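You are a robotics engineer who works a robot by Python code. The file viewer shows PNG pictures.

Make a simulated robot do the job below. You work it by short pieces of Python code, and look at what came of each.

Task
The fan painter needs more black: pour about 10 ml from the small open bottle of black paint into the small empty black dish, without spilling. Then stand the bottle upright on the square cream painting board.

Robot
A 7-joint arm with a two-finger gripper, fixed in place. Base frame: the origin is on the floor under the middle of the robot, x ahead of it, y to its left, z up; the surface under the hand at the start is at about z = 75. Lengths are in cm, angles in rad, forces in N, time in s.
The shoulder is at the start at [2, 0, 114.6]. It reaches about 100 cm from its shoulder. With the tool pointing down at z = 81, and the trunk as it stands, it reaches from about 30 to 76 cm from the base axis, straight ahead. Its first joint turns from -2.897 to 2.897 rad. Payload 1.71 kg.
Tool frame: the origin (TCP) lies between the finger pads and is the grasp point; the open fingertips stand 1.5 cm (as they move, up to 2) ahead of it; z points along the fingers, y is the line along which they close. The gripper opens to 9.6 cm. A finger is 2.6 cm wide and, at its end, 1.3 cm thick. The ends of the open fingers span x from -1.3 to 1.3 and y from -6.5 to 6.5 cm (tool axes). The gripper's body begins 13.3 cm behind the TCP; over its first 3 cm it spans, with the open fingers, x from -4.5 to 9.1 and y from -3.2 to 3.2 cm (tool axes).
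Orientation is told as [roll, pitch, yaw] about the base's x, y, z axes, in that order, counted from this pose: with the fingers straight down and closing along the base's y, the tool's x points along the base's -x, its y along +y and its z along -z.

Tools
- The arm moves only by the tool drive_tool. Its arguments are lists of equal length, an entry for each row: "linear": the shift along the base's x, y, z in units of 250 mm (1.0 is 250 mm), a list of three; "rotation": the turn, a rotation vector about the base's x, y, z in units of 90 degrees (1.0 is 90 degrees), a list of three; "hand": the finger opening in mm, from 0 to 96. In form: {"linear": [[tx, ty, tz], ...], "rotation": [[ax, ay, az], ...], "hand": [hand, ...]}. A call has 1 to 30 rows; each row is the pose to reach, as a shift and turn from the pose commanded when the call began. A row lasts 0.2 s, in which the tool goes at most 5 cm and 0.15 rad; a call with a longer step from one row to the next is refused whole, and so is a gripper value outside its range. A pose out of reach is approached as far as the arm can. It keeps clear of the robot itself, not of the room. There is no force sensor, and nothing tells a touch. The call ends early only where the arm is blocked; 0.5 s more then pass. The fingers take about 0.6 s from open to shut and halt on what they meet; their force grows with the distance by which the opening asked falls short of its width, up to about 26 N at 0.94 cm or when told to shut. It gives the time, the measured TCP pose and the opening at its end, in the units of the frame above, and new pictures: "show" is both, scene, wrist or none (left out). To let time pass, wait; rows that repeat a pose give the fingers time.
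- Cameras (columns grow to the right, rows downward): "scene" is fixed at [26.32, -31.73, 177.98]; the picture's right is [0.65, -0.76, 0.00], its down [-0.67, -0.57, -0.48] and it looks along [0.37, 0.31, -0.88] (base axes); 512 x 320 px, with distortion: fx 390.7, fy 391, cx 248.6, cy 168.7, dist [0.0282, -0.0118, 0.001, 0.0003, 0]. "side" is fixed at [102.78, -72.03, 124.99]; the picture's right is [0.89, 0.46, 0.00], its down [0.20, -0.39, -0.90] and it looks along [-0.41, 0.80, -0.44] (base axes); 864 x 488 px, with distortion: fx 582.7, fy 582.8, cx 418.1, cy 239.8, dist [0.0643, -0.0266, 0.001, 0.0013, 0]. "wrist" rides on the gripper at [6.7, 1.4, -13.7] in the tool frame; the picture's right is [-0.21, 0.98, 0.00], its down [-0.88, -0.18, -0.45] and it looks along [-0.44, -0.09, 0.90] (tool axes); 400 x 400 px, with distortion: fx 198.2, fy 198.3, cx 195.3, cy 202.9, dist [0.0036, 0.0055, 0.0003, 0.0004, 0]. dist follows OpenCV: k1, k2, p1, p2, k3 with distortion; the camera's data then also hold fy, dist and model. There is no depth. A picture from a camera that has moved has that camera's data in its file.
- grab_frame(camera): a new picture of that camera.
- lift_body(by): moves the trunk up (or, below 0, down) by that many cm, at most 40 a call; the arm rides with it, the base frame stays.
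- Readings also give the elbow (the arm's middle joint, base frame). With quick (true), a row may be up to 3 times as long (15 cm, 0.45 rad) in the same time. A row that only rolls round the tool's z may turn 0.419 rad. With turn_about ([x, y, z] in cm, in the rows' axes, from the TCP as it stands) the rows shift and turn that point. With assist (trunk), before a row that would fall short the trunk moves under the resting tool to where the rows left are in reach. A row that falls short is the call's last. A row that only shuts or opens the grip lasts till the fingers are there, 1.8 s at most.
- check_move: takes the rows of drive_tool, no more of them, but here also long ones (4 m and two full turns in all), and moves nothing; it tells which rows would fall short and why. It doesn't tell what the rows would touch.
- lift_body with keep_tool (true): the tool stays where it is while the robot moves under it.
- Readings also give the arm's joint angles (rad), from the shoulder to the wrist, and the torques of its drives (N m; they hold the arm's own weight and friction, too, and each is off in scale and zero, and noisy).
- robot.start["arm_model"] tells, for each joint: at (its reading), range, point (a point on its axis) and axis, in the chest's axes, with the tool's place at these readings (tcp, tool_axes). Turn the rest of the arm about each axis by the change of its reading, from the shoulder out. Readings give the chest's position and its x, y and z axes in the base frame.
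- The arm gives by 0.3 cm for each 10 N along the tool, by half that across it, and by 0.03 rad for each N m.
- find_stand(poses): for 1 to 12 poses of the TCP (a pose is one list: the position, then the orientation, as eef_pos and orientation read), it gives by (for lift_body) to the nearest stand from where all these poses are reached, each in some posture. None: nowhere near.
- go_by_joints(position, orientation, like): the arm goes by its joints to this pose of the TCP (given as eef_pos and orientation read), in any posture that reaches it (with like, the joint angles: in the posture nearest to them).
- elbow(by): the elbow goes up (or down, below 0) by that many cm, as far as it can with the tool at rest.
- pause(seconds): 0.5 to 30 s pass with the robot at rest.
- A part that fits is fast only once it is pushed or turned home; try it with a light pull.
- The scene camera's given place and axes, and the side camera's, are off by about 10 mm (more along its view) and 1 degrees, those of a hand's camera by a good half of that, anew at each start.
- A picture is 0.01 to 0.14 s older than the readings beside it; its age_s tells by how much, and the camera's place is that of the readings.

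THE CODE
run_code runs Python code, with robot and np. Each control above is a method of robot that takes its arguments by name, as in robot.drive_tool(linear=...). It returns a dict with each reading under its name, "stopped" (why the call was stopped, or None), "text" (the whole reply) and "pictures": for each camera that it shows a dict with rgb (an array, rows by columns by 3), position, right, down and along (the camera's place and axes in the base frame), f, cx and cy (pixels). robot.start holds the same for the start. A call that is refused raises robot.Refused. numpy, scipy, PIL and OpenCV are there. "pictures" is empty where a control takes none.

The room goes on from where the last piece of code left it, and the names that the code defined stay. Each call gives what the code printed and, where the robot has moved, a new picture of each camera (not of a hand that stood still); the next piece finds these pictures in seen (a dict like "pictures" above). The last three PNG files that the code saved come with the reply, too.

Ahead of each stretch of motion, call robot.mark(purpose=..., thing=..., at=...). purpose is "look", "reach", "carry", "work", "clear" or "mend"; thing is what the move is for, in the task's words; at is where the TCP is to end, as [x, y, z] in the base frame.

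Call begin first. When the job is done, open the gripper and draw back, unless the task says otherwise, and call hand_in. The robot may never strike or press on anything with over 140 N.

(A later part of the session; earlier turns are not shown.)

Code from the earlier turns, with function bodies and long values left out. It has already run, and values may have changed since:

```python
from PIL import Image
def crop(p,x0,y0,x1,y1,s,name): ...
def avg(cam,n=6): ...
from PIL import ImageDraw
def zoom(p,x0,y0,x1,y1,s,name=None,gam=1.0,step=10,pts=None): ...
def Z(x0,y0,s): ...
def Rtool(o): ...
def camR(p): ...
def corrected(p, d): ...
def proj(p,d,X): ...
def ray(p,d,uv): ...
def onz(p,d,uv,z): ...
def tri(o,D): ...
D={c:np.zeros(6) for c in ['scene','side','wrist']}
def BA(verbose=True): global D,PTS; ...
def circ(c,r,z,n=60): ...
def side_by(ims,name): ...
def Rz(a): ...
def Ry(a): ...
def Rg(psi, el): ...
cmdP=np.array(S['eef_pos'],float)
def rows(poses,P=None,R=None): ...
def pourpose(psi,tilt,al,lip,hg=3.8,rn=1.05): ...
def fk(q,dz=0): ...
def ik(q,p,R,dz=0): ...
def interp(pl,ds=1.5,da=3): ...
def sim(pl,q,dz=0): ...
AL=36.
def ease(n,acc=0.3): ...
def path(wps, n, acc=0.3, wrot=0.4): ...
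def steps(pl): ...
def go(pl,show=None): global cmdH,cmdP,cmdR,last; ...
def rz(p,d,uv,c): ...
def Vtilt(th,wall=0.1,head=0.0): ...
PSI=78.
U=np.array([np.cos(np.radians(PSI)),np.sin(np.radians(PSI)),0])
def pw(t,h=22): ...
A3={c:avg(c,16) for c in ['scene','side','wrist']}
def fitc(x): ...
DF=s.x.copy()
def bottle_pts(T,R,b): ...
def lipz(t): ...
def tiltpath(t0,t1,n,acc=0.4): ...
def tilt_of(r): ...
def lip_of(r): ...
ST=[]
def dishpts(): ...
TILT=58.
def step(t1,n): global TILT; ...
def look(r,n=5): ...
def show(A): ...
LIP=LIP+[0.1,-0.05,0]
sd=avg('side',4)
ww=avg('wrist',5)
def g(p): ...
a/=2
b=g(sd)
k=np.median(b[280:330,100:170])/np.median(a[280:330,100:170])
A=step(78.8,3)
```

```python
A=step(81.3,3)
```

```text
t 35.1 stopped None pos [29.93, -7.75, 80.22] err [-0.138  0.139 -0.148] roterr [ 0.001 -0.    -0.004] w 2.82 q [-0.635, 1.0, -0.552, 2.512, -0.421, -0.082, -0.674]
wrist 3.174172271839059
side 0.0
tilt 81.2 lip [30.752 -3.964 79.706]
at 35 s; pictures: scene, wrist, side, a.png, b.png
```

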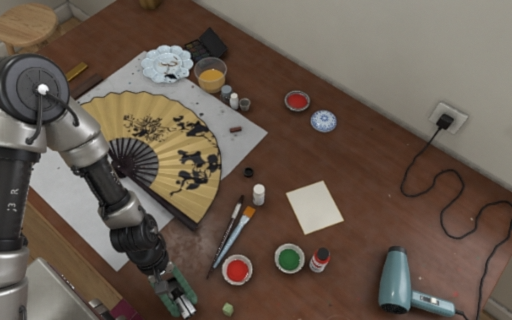

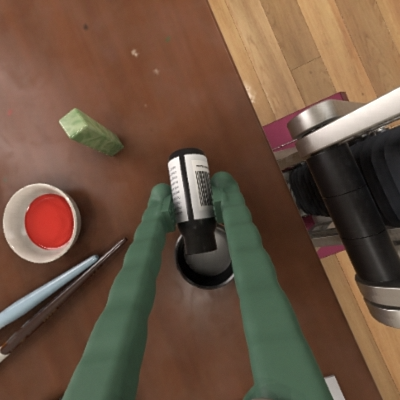

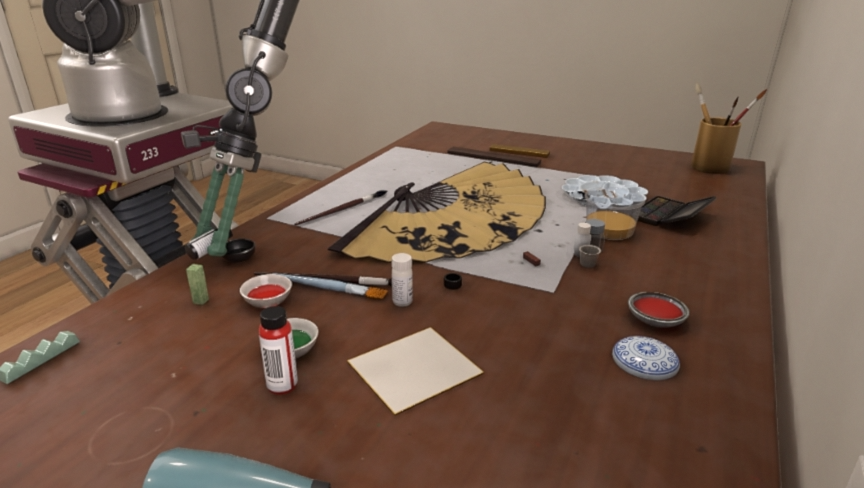

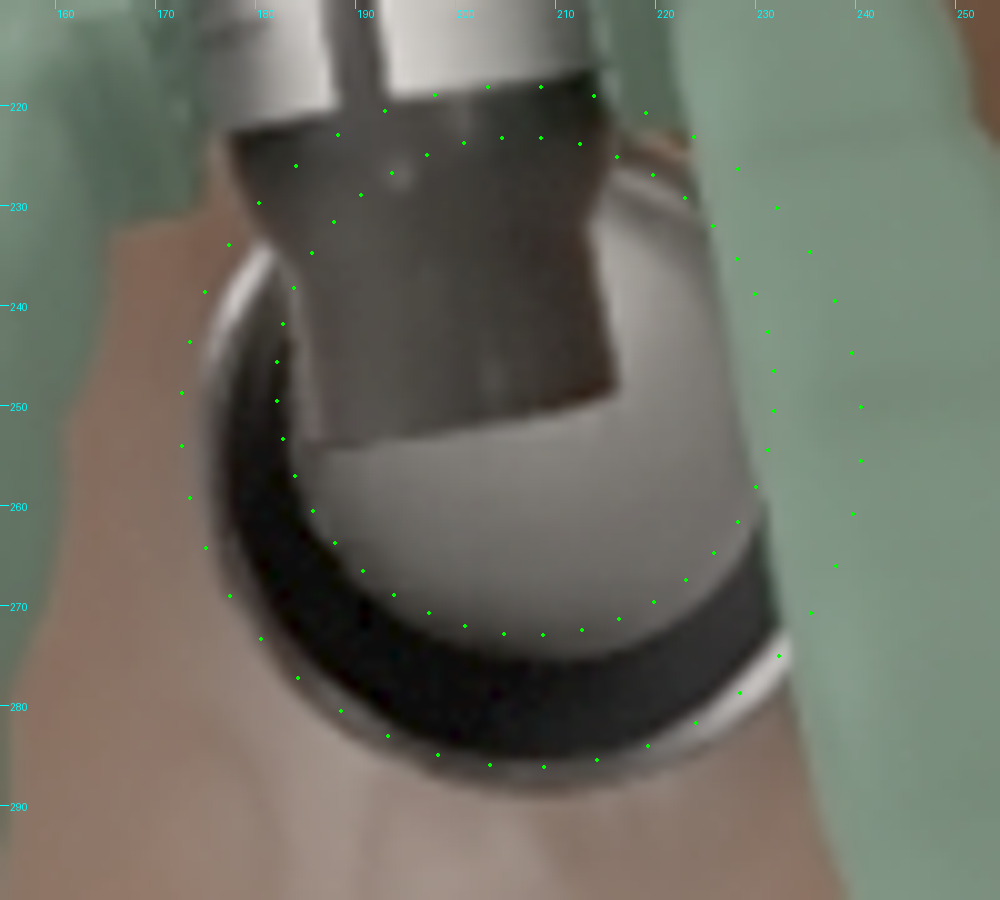

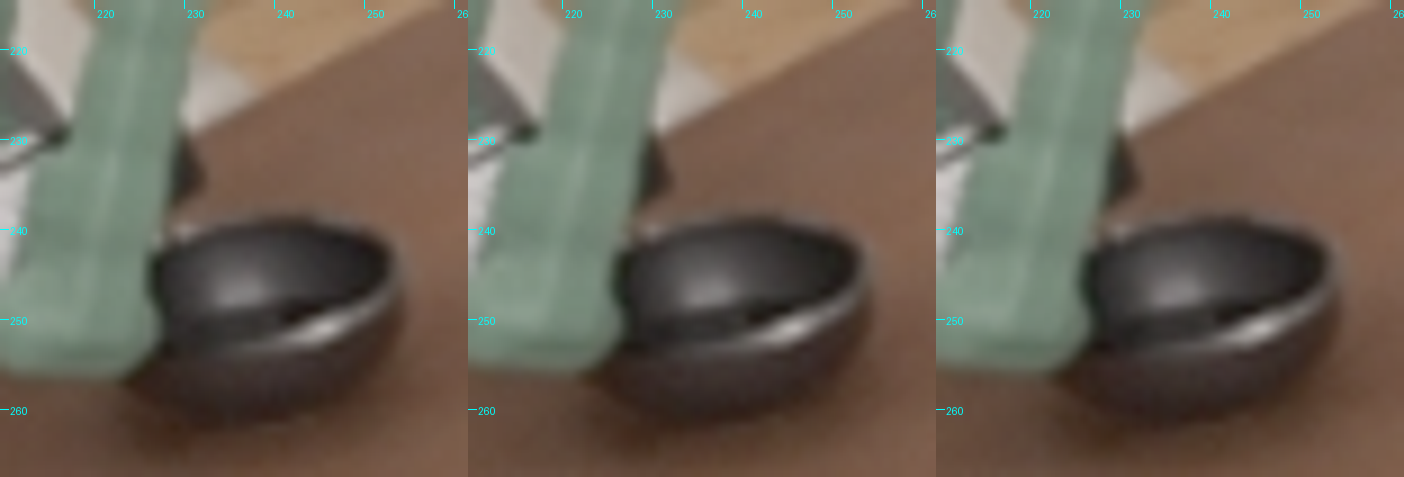

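```python
A=step(84,3)
```

```text
t 36.2 stopped None pos [29.84, -7.65, 80.36] err [-0.234  0.212 -0.152] roterr [ 0.005 -0.002 -0.005] w 2.82 q [-0.677, 1.018, -0.559, 2.496, -0.405, -0.04, -0.651]
wrist 2.9172463563151116
side 0.0
tilt 83.7 lip [30.659 -3.89  79.68 ]
at 37 s; pictures: scene, wrist, side, a.png, b.png
```

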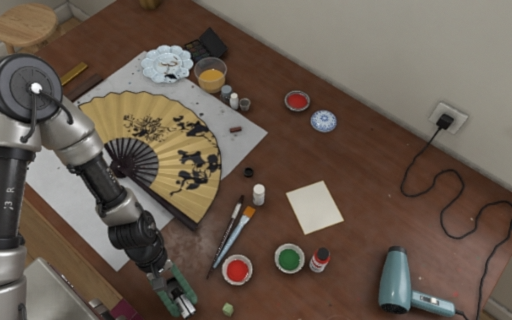

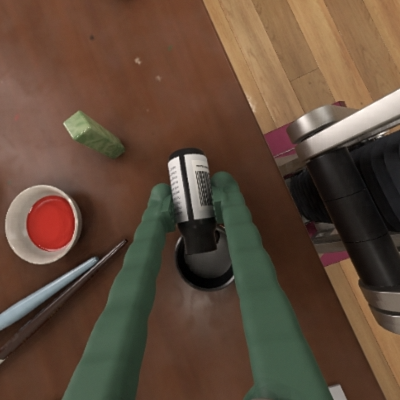

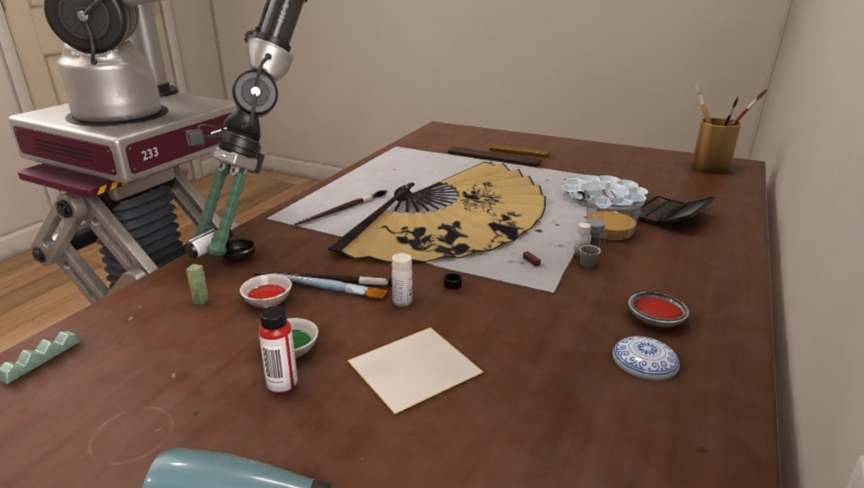

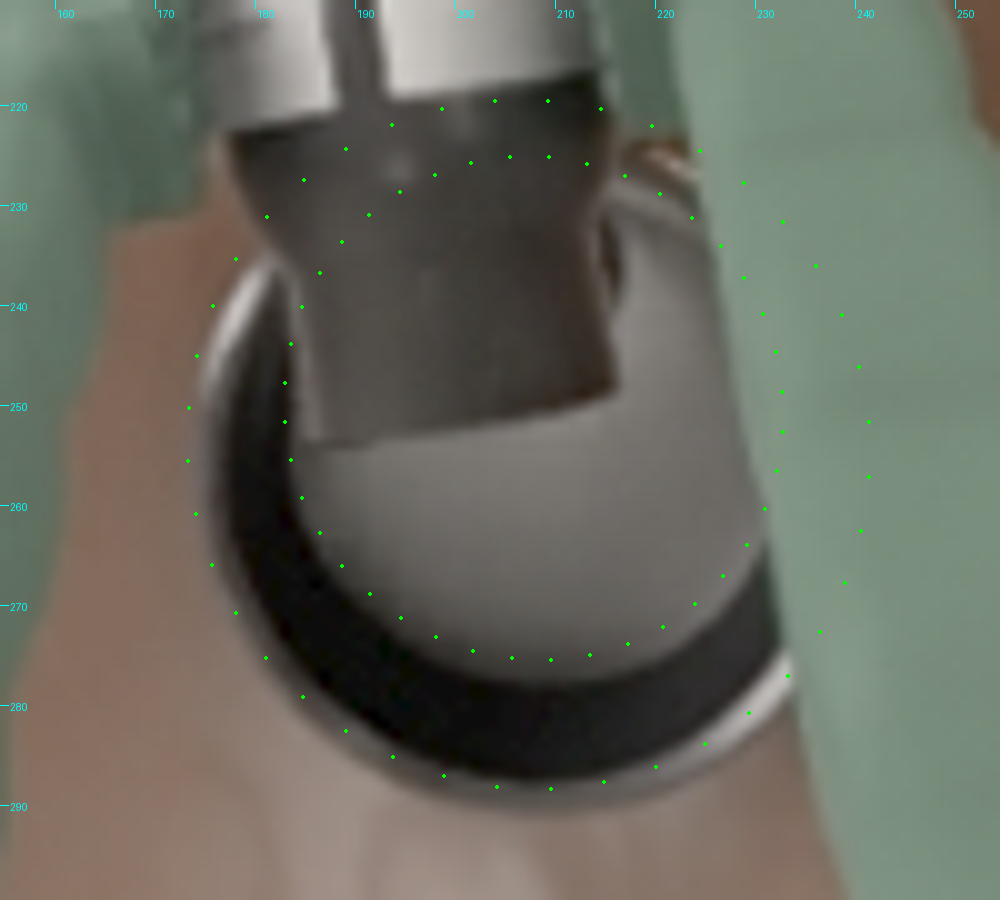

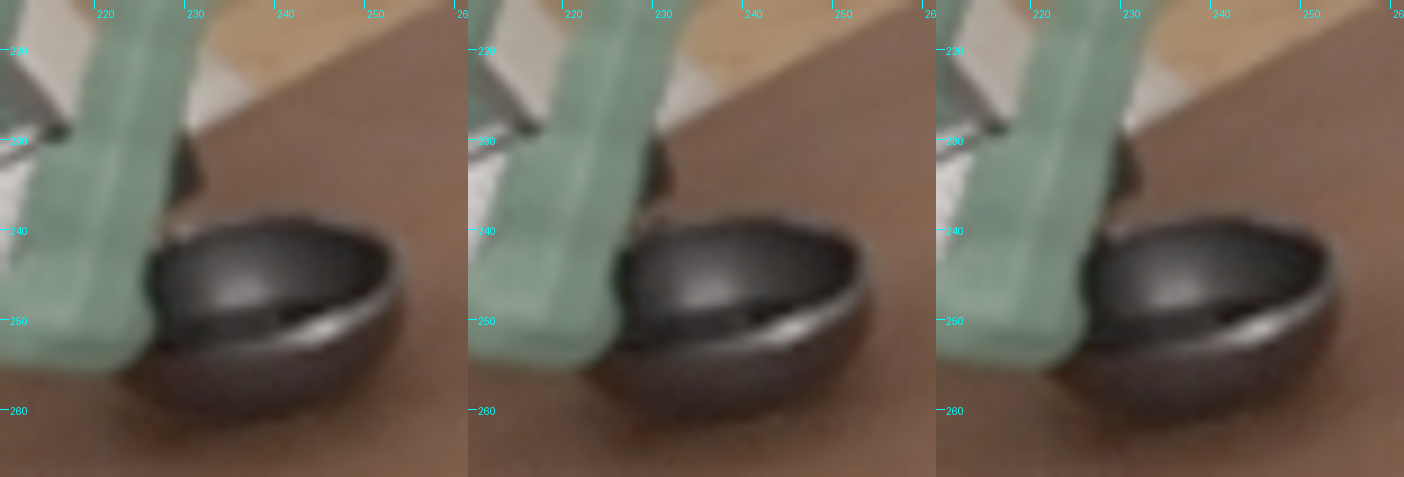

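```python
side_by([zoom(f,212,225,240,262,12,gam=0.6,step=5) for f in (ST[-2]['side'],A['fs'][0],A['side'],seen['side'])],'a.png')
side_by([zoom(f,170,210,240,295,7,gam=0.5,step=10) for f in (A['fw'][0],A['wrist'],seen['wrist'])],'b.png')
side_by([zoom(f,175,215,265,285,8,gam=0.6,step=10) for f in (ST[-2]['side'],seen['side'])],'c.png')
```

```text
at 37 s; pictures: a.png, b.png, c.png
```

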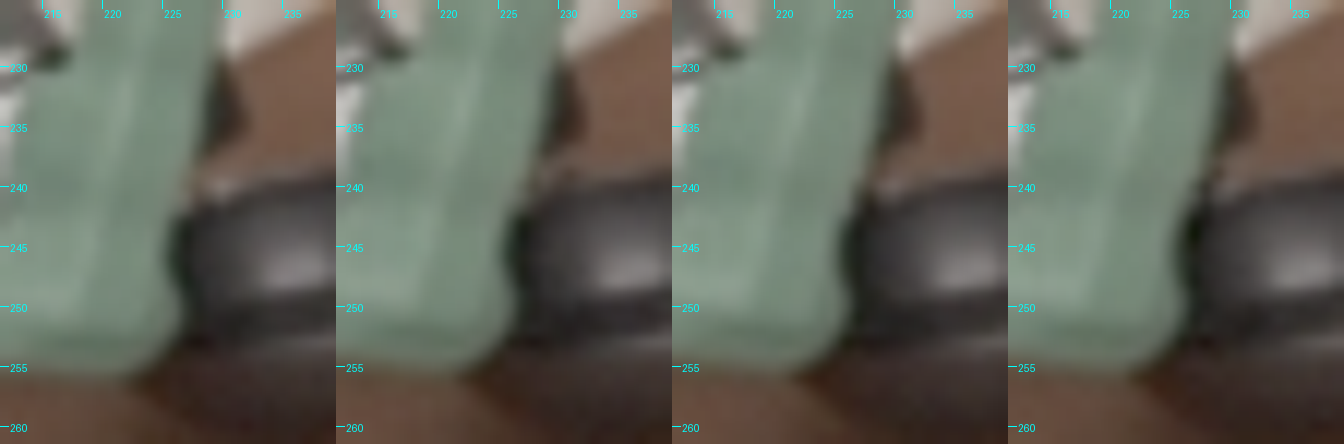

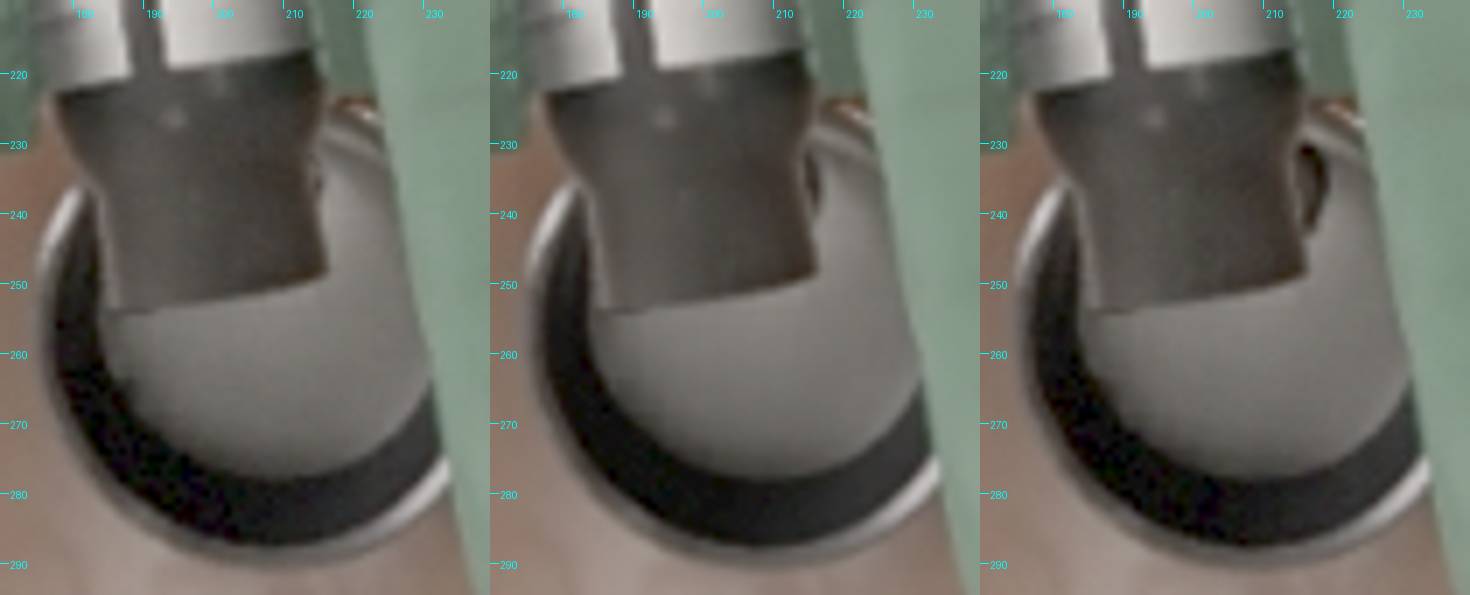

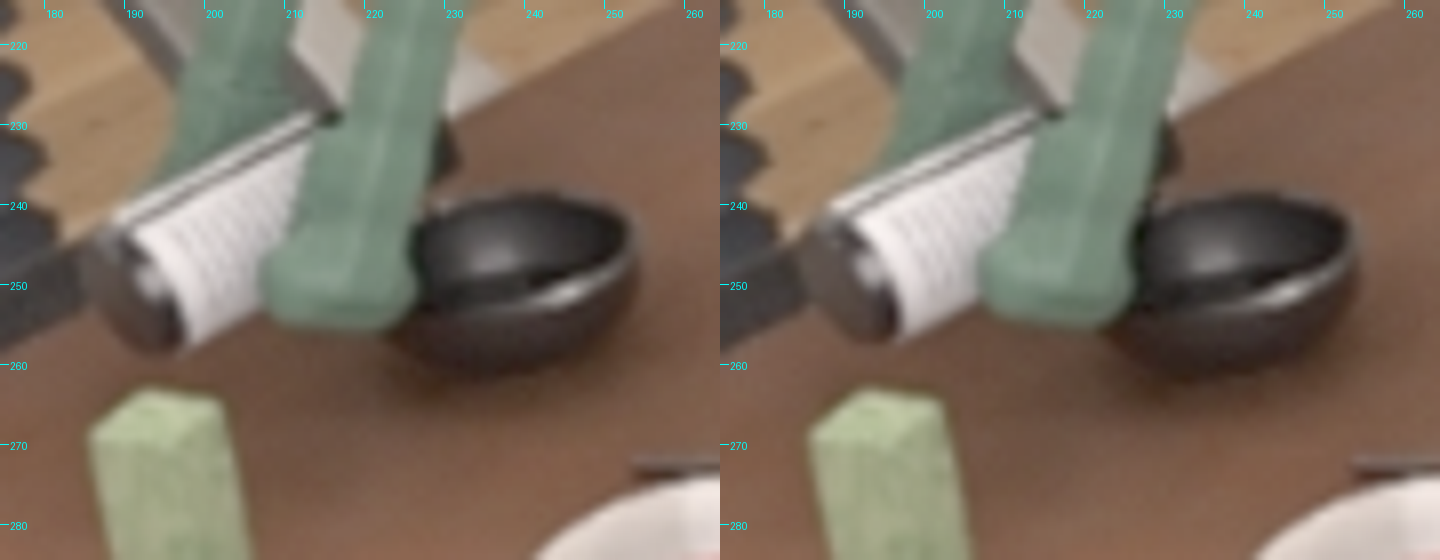

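```python
import time
p0=cmdP.copy(); LIP=LIP+1.0*U+[0.1,0,0]
t1=86.5; p1=np.array(pw(t1)[:3])
pl=[(p0+(p1-p0)*s,Rg(PSI,AL+TILT+(t1-TILT)*s),22) for s in ease(4,0.4)]
robot.mark(purpose='work',thing='pour black paint into the small black dish',at=[float(v) for v in p1])
f0=robot.grab_frame(camera='wrist')['pictures']['wrist']
r=go(pl); TILT=t1
A=look(r,4); 
side_by([zoom(f,170,205,245,295,6,gam=0.5,step=10) for f in (f0,A['fw'][0],A['wrist'])],'a.png')
side_by([zoom(f,210,215,262,268,9,gam=0.6) for f in (ST[-2]['side'],A['fs'][0],A['side'])],'b.png')
```

```text
t 38.8 stopped None pos [30.22, -6.77, 80.6] err [-0.169  0.08  -0.043] roterr [0.006 0.001 0.   ] w 2.82 q [-0.723, 1.016, -0.55, 2.464, -0.387, 0.042, -0.627]
wrist 2.624390173653098
side 0.0
tilt 86.2 lip [31.011 -3.038 79.751]
at 39 s; pictures: scene, wrist, side, a.png, b.png
```

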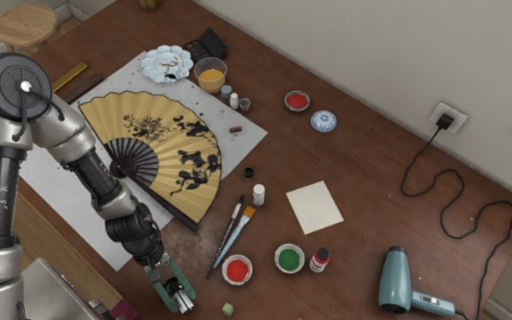

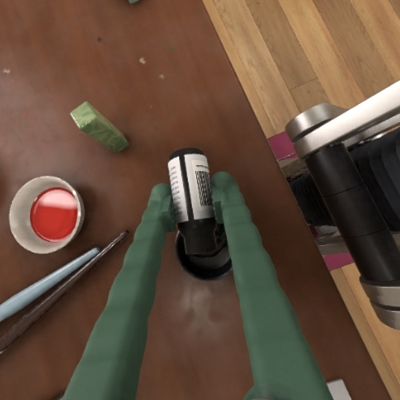

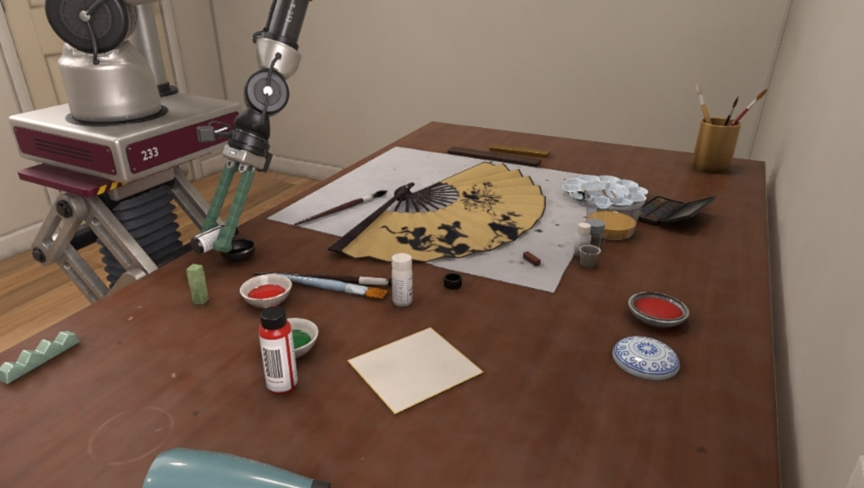

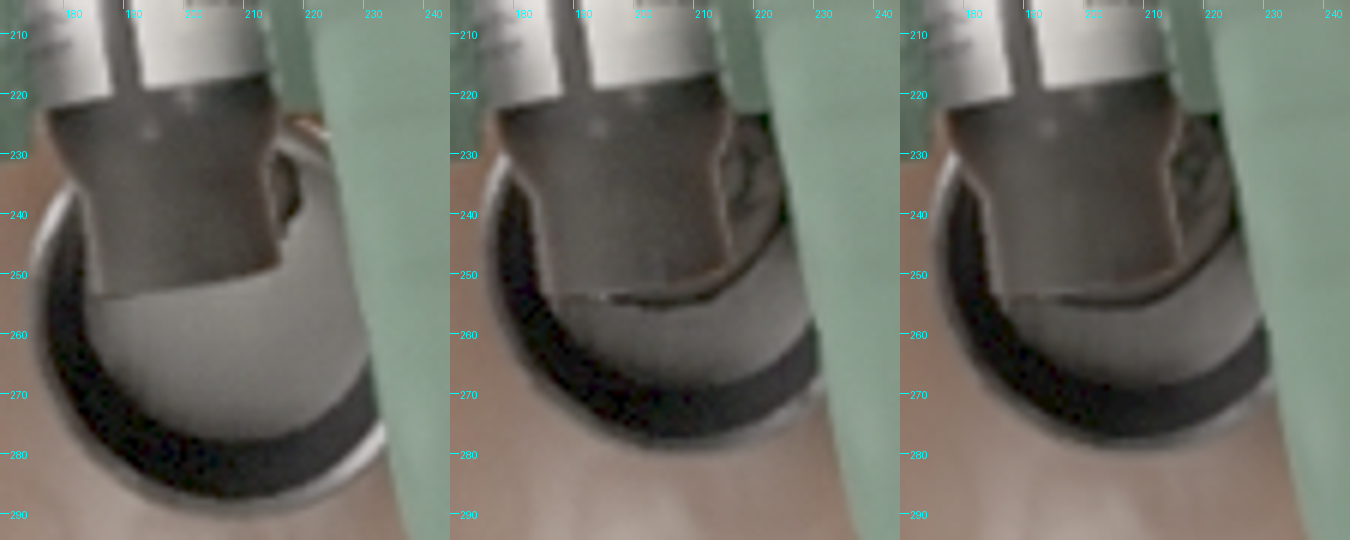

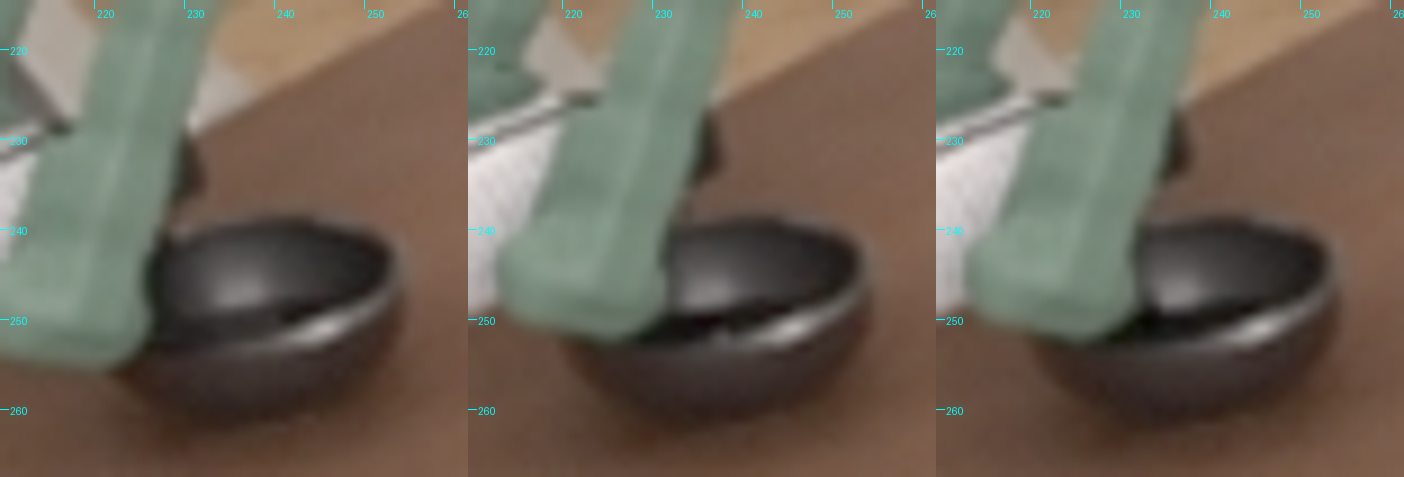

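```python
W=[seen['wrist']];SD=[seen['side']]
for i in range(3):
    time.sleep(0.3); W.append(avg('wrist',2)); SD.append(robot.grab_frame(camera='side')['pictures']['side'])
side_by([zoom(f,172,210,236,285,6,gam=0.5,step=10) for f in W],'a.png')
side_by([zoom(f,218,222,258,266,9,gam=0.5) for f in SD],'b.png')
zoom(avg('scene',2),150,262,205,320,14,'c.png',gam=0.6)
```

```text
wrist 1.576996875
wrist 1.6074729166666666
wrist 0.852928125
scene 0.4010233561197917
at 43 s; pictures: a.png, b.png, c.png
```

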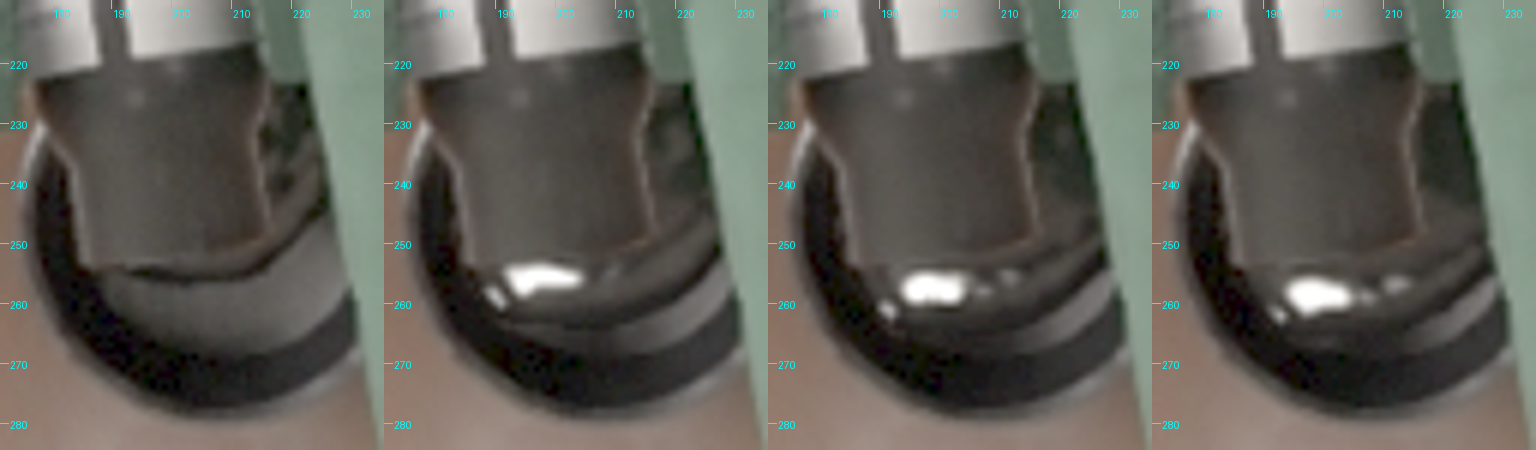

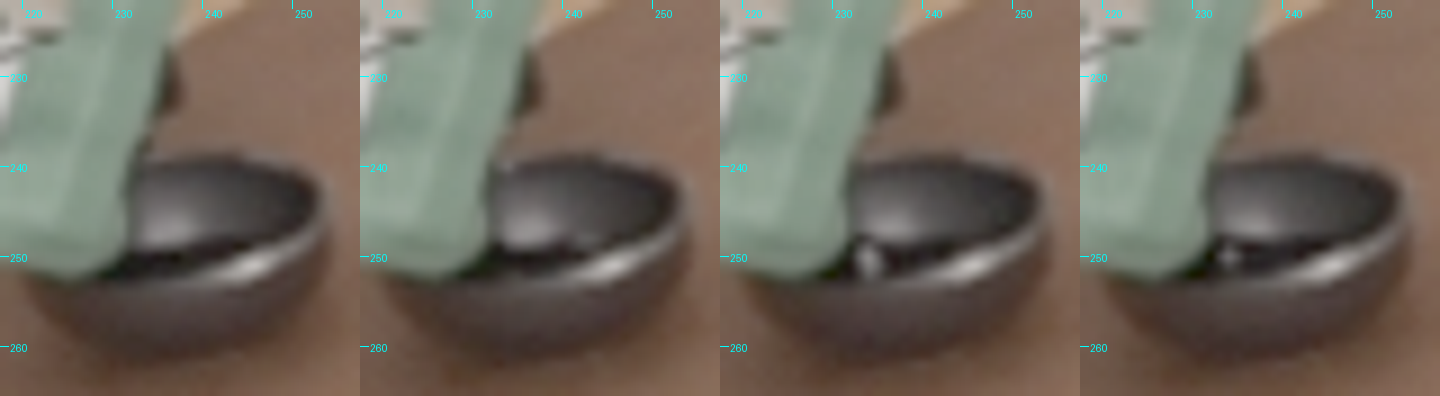

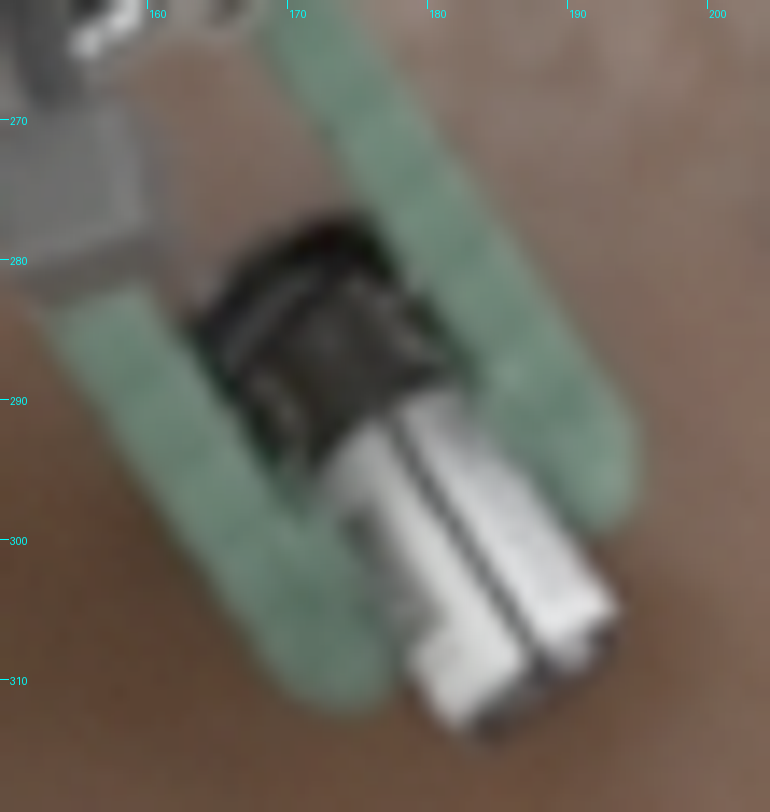

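```python
Hs=avg('side',3); Hw=avg('wrist',3)
t1=89.7
pl=tiltpath(TILT,t1,5,0.3)
robot.mark(purpose='work',thing='pour black paint into the small black dish',at=[float(v) for v in pl[-1][0]])
r=go(pl); TILT=t1; print('tilt',tilt_of(r),lip_of(r)); r4=r
W=[Hw];SD=[Hs]
for i in range(4):
    SD.append(robot.grab_frame(camera='side')['pictures']['side']); W.append(avg('wrist',2)); time.sleep(0.5)
side_by([zoom(f,174,210,236,285,5,gam=0.5,step=10) for f in W],'a.png')
side_by([zoom(f,222,222,256,266,9,gam=0.5) for f in SD],'b.png')
```

```text
side 0.5427979312819937
wrist 3.2402932565344487
t 47.3 stopped None pos [30.23, -6.72, 80.62] err [-0.17   0.077 -0.19 ] roterr [-0.002 -0.    -0.002] w 2.82 q [-0.773, 1.047, -0.557, 2.44, -0.37, 0.099, -0.599]
tilt 89.80987585140204 [31.018 -3.05  79.532]
wrist 3.5085322916666666
wrist 0.7535302083333333
wrist 1.8438354166666666
wrist 0.44669375
at 50 s; pictures: scene, wrist, side, a.png, b.png
```

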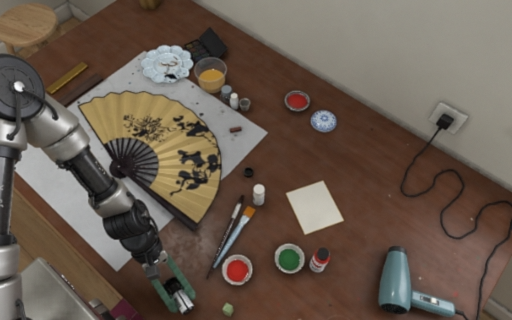

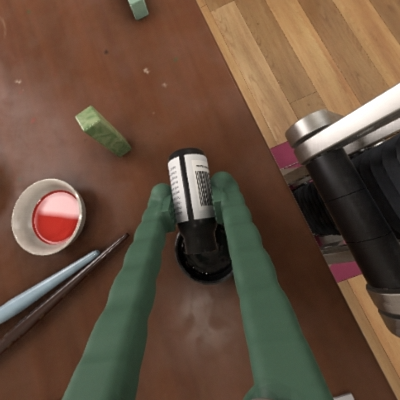

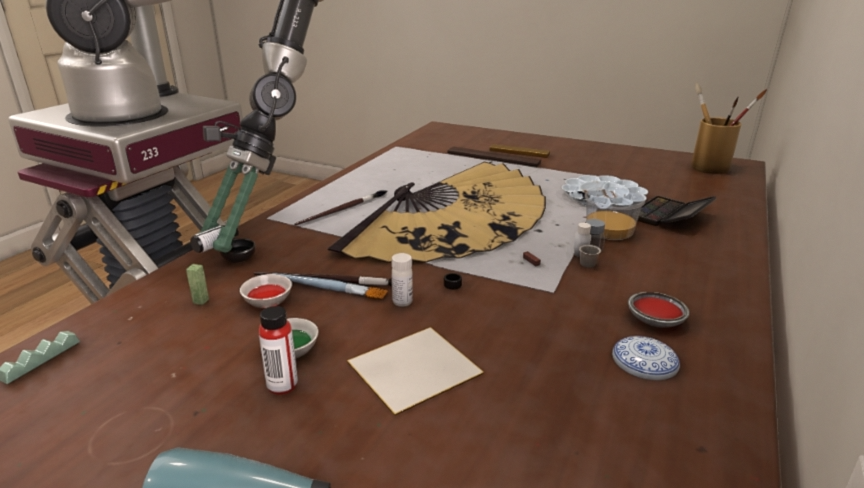

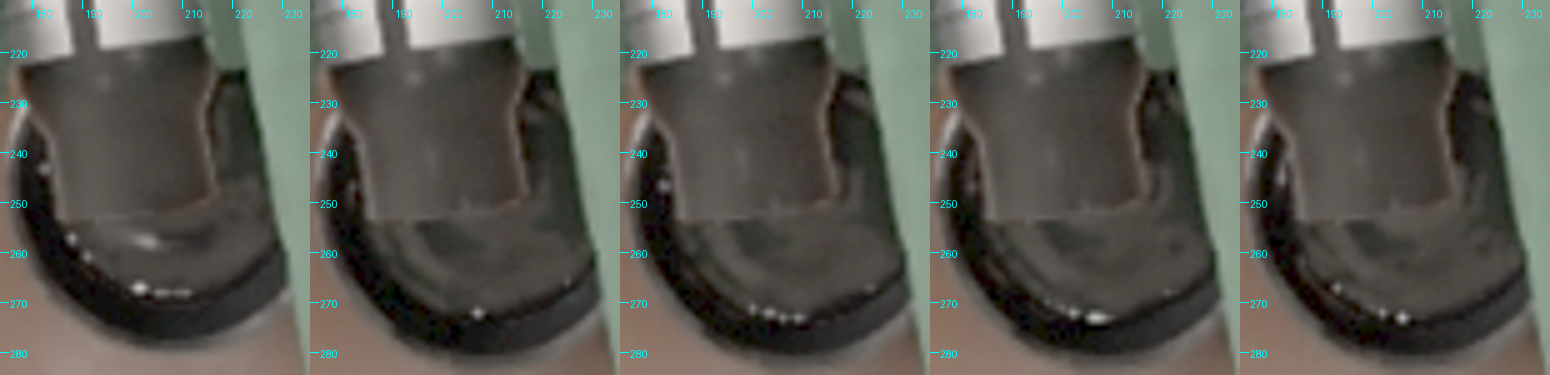

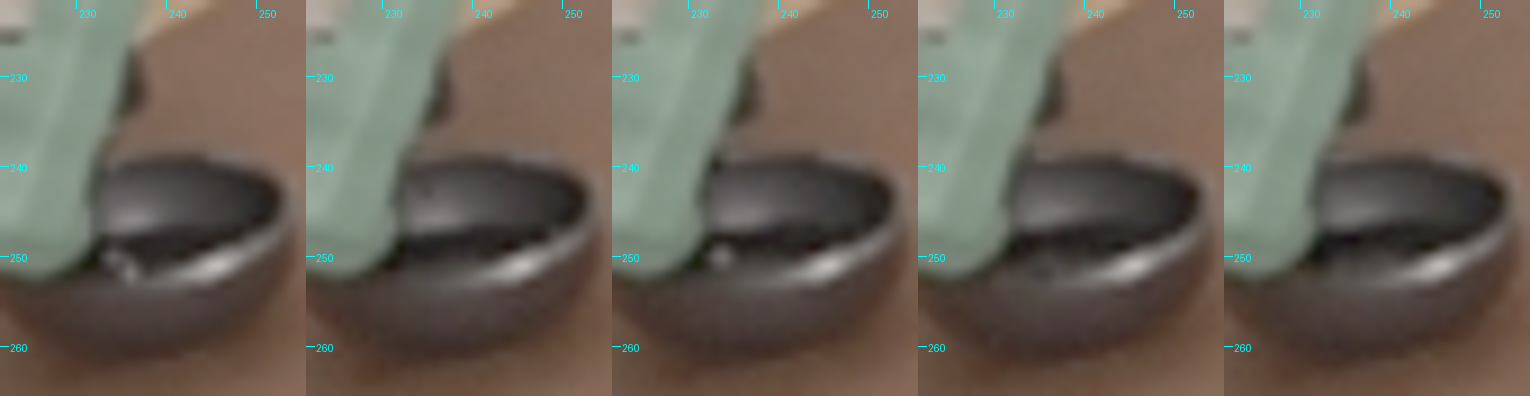

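```python
def edge_side(p,cols):
    G_=g(p); out=[]
    for u in cols:
        c=G_[241:253,u]; d=c[:-1]-c[1:]
        i=np.argmax(d); lo=max(i-1,0); hi=min(i+2,len(d)); w=np.clip(d[lo:hi],0,None)
        out.append(241.5+(w*np.arange(lo,hi)).sum()/w.sum())
    return np.array(out)
cols=np.arange(234,243)
e0=edge_side(ST[4]['side'],cols); print('empty',e0, edge_side(ST[6]['side'],cols))
def level_from_side(ev):
    zs=[]
    for u,v,v0 in zip(cols,ev,e0):
        # height on the far wall whose picture lies v0-v px above the crease
        def vat(z):
            rr=2.47+(z-75.75)*0.2; P=proj(Hs,D['side'],circ(DF[:2]+DF[7:9],rr,z,720)); far=P[P[:,1]<np.polyval(np.polyfit(P[:,0],P[:,1],1),P[:,0])]; far=far[np.argsort(far[:,0])]
            return np.interp(u,far[:,0],far[:,1])
        zs.append((v0-v)/(vat(75.75)-vat(76.25))*0.5)
    return np.array(zs)
for f in SD+[seen['side']]:
    ev=edge_side(f,cols); print(ev,level_from_side(ev)[:6].round(2))
print((g(ST[6]['side'])[242:253,234:246]).round()); print(g(seen['side'])[242:253,234:246].round())
zoom(seen['wrist'],170,215,240,290,14,'a.png',gam=0.5,step=5)
side_by([zoom(f,222,232,258,258,20,gam=0.5,step=5) for f in (ST[6]['side'],seen['side'])],'b.png')
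```

```text
empty [248.855 248.821 248.682 248.416 248.311 248.167 247.932 247.963 247.805] [248.871 248.806 248.588 248.474 248.354 248.122 247.963 247.897 247.754]
[247.256 247.292 247.205 246.981 246.933 246.852 246.681 246.47  246.466] [0.29 0.28 0.27 0.26 0.25 0.24]
[247.332 247.11  246.946 246.913 246.877 246.808 246.5   246.329 246.385] [0.27 0.31 0.32 0.27 0.26 0.25]
[246.966 246.947 246.904 246.819 246.667 246.455 246.259 245.939 245.92 ] [0.34 0.34 0.32 0.29 0.3  0.32]
[246.918 246.791 246.587 246.359 246.266 246.202 246.117 246.146 245.934] [0.35 0.37 0.38 0.38 0.38 0.36]
[246.864 246.809 246.658 246.353 246.212 246.182 246.006 245.967 245.9  ] [0.36 0.36 0.37 0.38 0.39 0.37]
[246.868 246.776 246.623 246.398 246.185 246.054 246.    245.992 245.94 ] [0.36 0.37 0.37 0.37 0.39 0.39]
[[ 30.  31.  31.  31.  29.  28.  25.  23.  20.  18.  17.  15.]
 [ 37.  37.  38.  36.  36.  34.  30.  27.  24.  21.  18.  17.]
 [ 41.  45.  46.  46.  43.  37.  34.  29.  26.  22.  20.  17.]
 [ 50.  54.  56.  59.  54.  44.  37.  31.  29.  24.  22.  19.]
 [ 58.  66.  70.  73.  69.  53.  43.  35.  30.  27.  23.  20.]
 [ 65.  77.  81.  82.  78.  60.  46.  35.  29.  27.  22.  19.]
 [ 65.  78.  73.  69.  60.  44.  31.  22.  14.  13.  13.  11.]
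 [ 38.  38.  34.  30.  27.  22.  19.  13.   9.   7.   6.  10.]
 [ 21.  20.  21.  19.  18.  21.  20.  11.   6.  16.  38.  65.]
 [ 18.  20.  20.  19.  18.  21.  23.  24.  35.  59.  94. 131.]
 [ 17.  19.  20.  22.  23.  31.  41.  57.  77.  94. 104.  97.]]
[[ 21.  20.  26.  27.  27.  24.  24.  21.  19.  16.  16.  14.]
 [ 32.  33.  35.  33.  33.  31.  27.  23.  21.  21.  17.  15.]
 [ 38.  43.  45.  44.  41.  37.  32.  26.  22.  19.  19.  17.]
 [ 46.  54.  56.  54.  49.  40.  32.  27.  23.  21.  17.  17.]
 [ 45.  50.  48.  40.  32.  25.  19.  17.  14.  13.  11.  11.]
 [ 21.  23.  19.  14.   9.   6.   5.   6.   6.   6.   7.   7.]
 [  5.   5.   5.   5.   6.   6.   6.   6.   6.   6.   6.   7.]
 [  3.   4.   5.   7.   7.   6.   6.   7.   6.   6.   4.   8.]
 [  9.  11.  10.  10.  10.   9.  11.  10.   9.  17.  38.  63.]
 [ 13.  16.  13.  16.  14.  17.  23.  26.  35.  55.  91. 130.]
 [ 16.  17.  19.  23.  26.  31.  42.  55.  69.  86.  97.  95.]]
at 50 s; pictures: a.png, b.png
```

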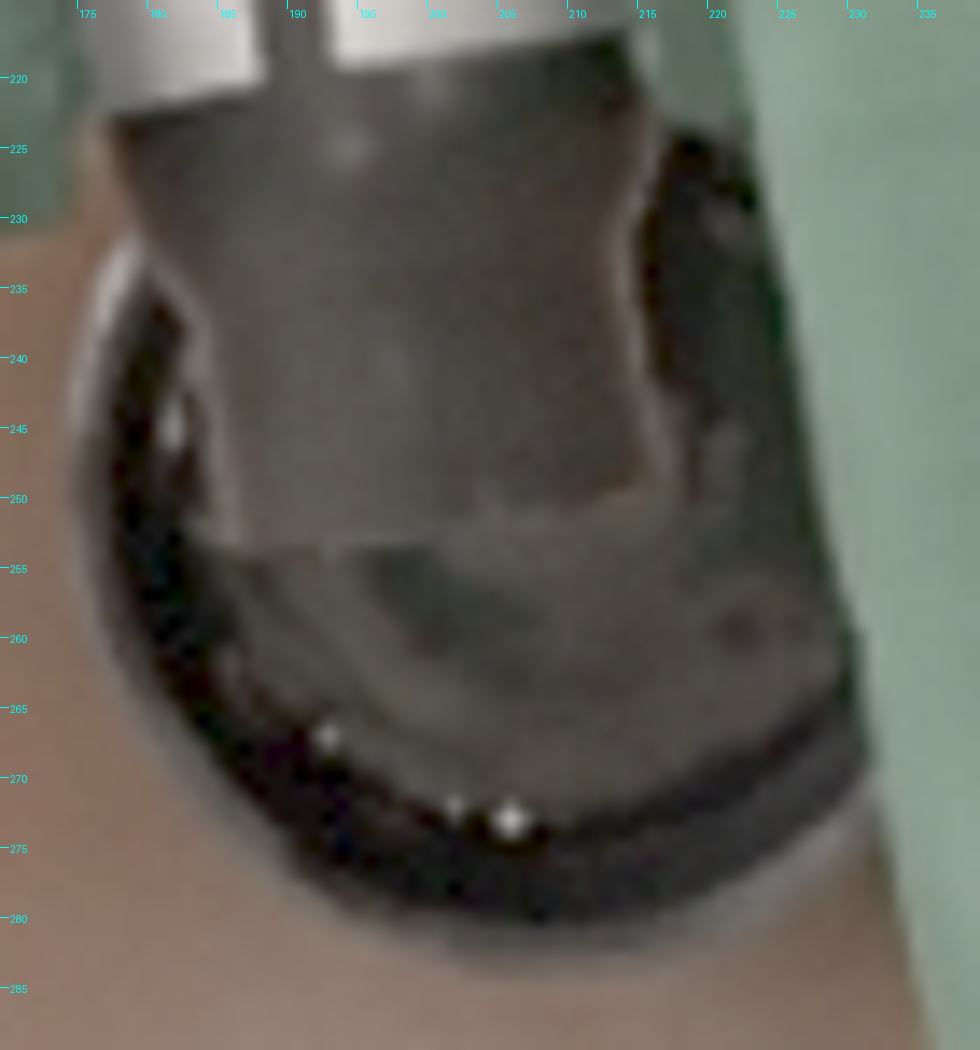

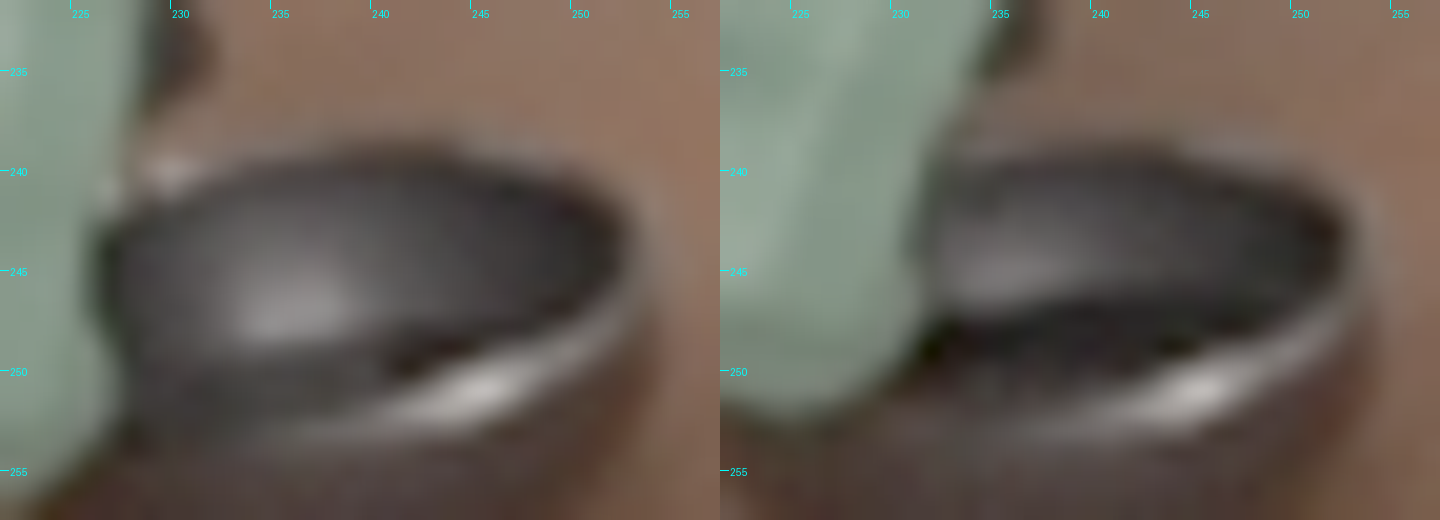

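```python
Hs2=avg('side',4); Hw2=avg('wrist',8); Hs3=avg('side',3)
for f in (Hs2,Hs3): ev=edge_side(f,cols); print(level_from_side(ev).round(2))
from scipy.ndimage import map_coordinates
def rectify(p,z,c,half=3.6,s=110):
    n=int(2*half*s); a=(np.arange(n)+.5)/s-half; X,Y=np.meshgrid(a,-a)
    V=np.array([U[1],-U[0],0]); P=np.r_[c,z]+X.reshape(-1,1)*V+Y.reshape(-1,1)*U
    uv=proj(p,D['wrist'],P)
    im=np.stack([map_coordinates(p['rgb'][...,k].astype(float),[uv[:,1],uv[:,0]],order=3) for k in range(3)],-1).reshape(n,n,3)
    im=Image.fromarray((255*np.clip(im/255,0,1)**0.5).astype(np.uint8)); d=ImageDraw.Draw(im)
    for k in np.arange(-3.5,3.6,0.5): d.text((2,(half-k)*s-5),'%.1f'%k,fill=(0,255,255)); d.line([20,(half-k)*s,28,(half-k)*s],fill=(0,255,255))
    return im
side_by([rectify(f,75.75,DF[:2],3.6,75) for f in (ST[8]['wrist'],Hw,Hw2)],'a.png')
def profile(p,z,c,angs):
    rs=np.arange(1.8,3.9,0.05); out=[]
    for a in angs:
        dv=np.array([np.cos(np.radians(PSI+a)),np.sin(np.radians(PSI+a)),0]); uv=proj(p,D['wrist'],np.r_[c,z]+rs[:,None]*dv)
        out.append(map_coordinates(g(p),[uv[:,1],uv[:,0]],order=3))
    return rs,np.mean(out,0)
im=Image.new('RGB',(1100,600),'white'); d=ImageDraw.Draw(im)
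for f,col in ((ST[8]['wrist'],'black'),(ST[9]['wrist'],'gray'),(ST[10]['wrist'],'green'),(Hw,'blue'),(Hw2,'red')):
    rs,pr=profile(f,75.75,DF[:2],range(20,42,3)); d.line([((r_-1.8)*500,590-v*5) for r_,v in zip(rs,pr)],fill=col,width=2)
for r_ in np.arange(1.8,3.9,0.1): d.text(((r_-1.8)*500,2),'%.1f'%r_,fill='black'); d.line([(r_-1.8)*500,14,(r_-1.8)*500,600],fill=(230,230,230))
im.save('b.png'); print(len(ST),[round(tilt_of(a['r']),1) for a in ST])
```

```text
side 0.6076375796853165
wrist 3.329779517695766
side 0.5409429067522352
[0.48 0.46 0.43 0.4  0.4  0.4  0.43 0.47 0.45]
[0.47 0.46 0.44 0.4  0.4  0.41 0.43 0.47 0.49]
Traceback (most recent call last):
  File "code33", line 21, in <module>
    for f,col in ((ST[8]['wrist'],'black'),(ST[9]['wrist'],'gray'),(ST[10]['wrist'],'green'),(Hw,'blue'),(Hw2,'red')):
                                                                    ~~^^^^
IndexError: list index out of range
at 51 s; pictures: a.png
```

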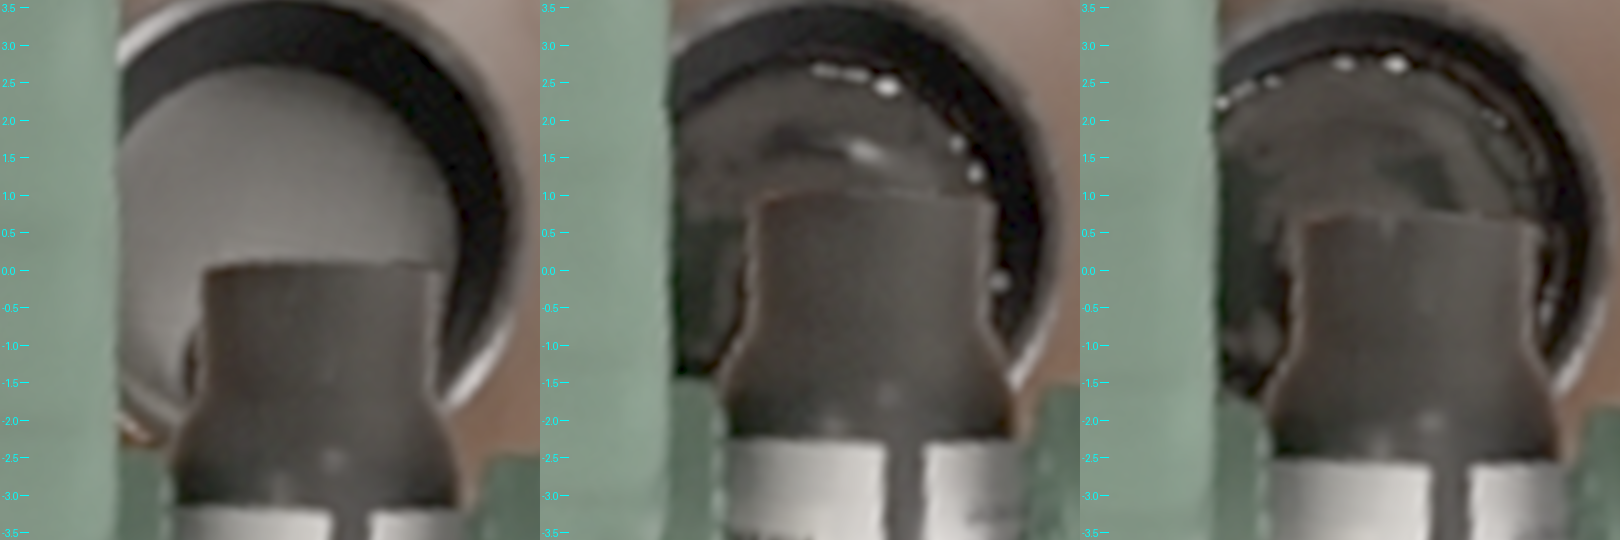

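```python
print(len(ST),[round(tilt_of(a['r']),1) for a in ST])
im=Image.new('RGB',(1100,600),'white'); d=ImageDraw.Draw(im)
for r_ in np.arange(1.8,3.9,0.1): d.text(((r_-1.8)*500,2),'%.1f'%r_,fill='black'); d.line([(r_-1.8)*500,14,(r_-1.8)*500,600],fill=(230,230,230))
for f,col in ((ST[8]['wrist'],'black'),(ST[9]['wrist'],'green'),(Hw,'blue'),(Hw2,'red')):
    rs,pr=profile(f,75.75,DF[:2],range(18,40,3)); d.line([((r_-1.8)*500,590-v*5) for r_,v in zip(rs,pr)],fill=col,width=2)
im.save('a.png')
side_by([zoom(f,222,232,258,258,20,gam=0.5,step=5) for f in (ST[6]['side'],Hs3)],'b.png')
print(g(Hs3)[242:253,234:248].round())
```

```text
10 [np.float64(57.9), np.float64(64.3), np.float64(68.0), np.float64(70.8), np.float64(73.5), np.float64(76.1), np.float64(78.8), np.float64(81.2), np.float64(83.7), np.float64(86.2)]
[[ 52.  31.  27.  28.  27.  25.  23.  21.  19.  17.  16.  14.  12.  11.]
 [ 59.  39.  36.  34.  32.  31.  27.  24.  22.  19.  17.  15.  13.  12.]
 [ 46.  48.  52.  50.  41.  36.  30.  27.  24.  21.  20.  17.  15.  13.]
 [ 46.  66.  74.  67.  50.  35.  27.  21.  19.  18.  19.  19.  17.  14.]
 [ 30.  44.  49.  44.  31.  20.  13.   9.   7.   9.  12.  13.  12.  11.]
 [  9.  13.  15.  14.   9.   7.   7.   5.   7.   7.   8.   8.   8.   6.]
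 [  4.   5.   5.   6.   7.   7.   6.   7.   8.   7.   7.   7.   7.   7.]
 [  7.   7.   7.   7.   6.   7.   8.   7.   7.   6.   3.   8.  23.  34.]
 [ 10.  11.  10.  11.  11.  11.  12.  11.  11.  17.  37.  63.  82.  80.]
 [ 17.  18.  19.  21.  20.  22.  25.  29.  37.  56.  92. 130. 134.  90.]
 [ 20.  25.  29.  30.  30.  34.  43.  55.  70.  86.  98.  96.  73.  41.]]
at 51 s; pictures: a.png, b.png
```

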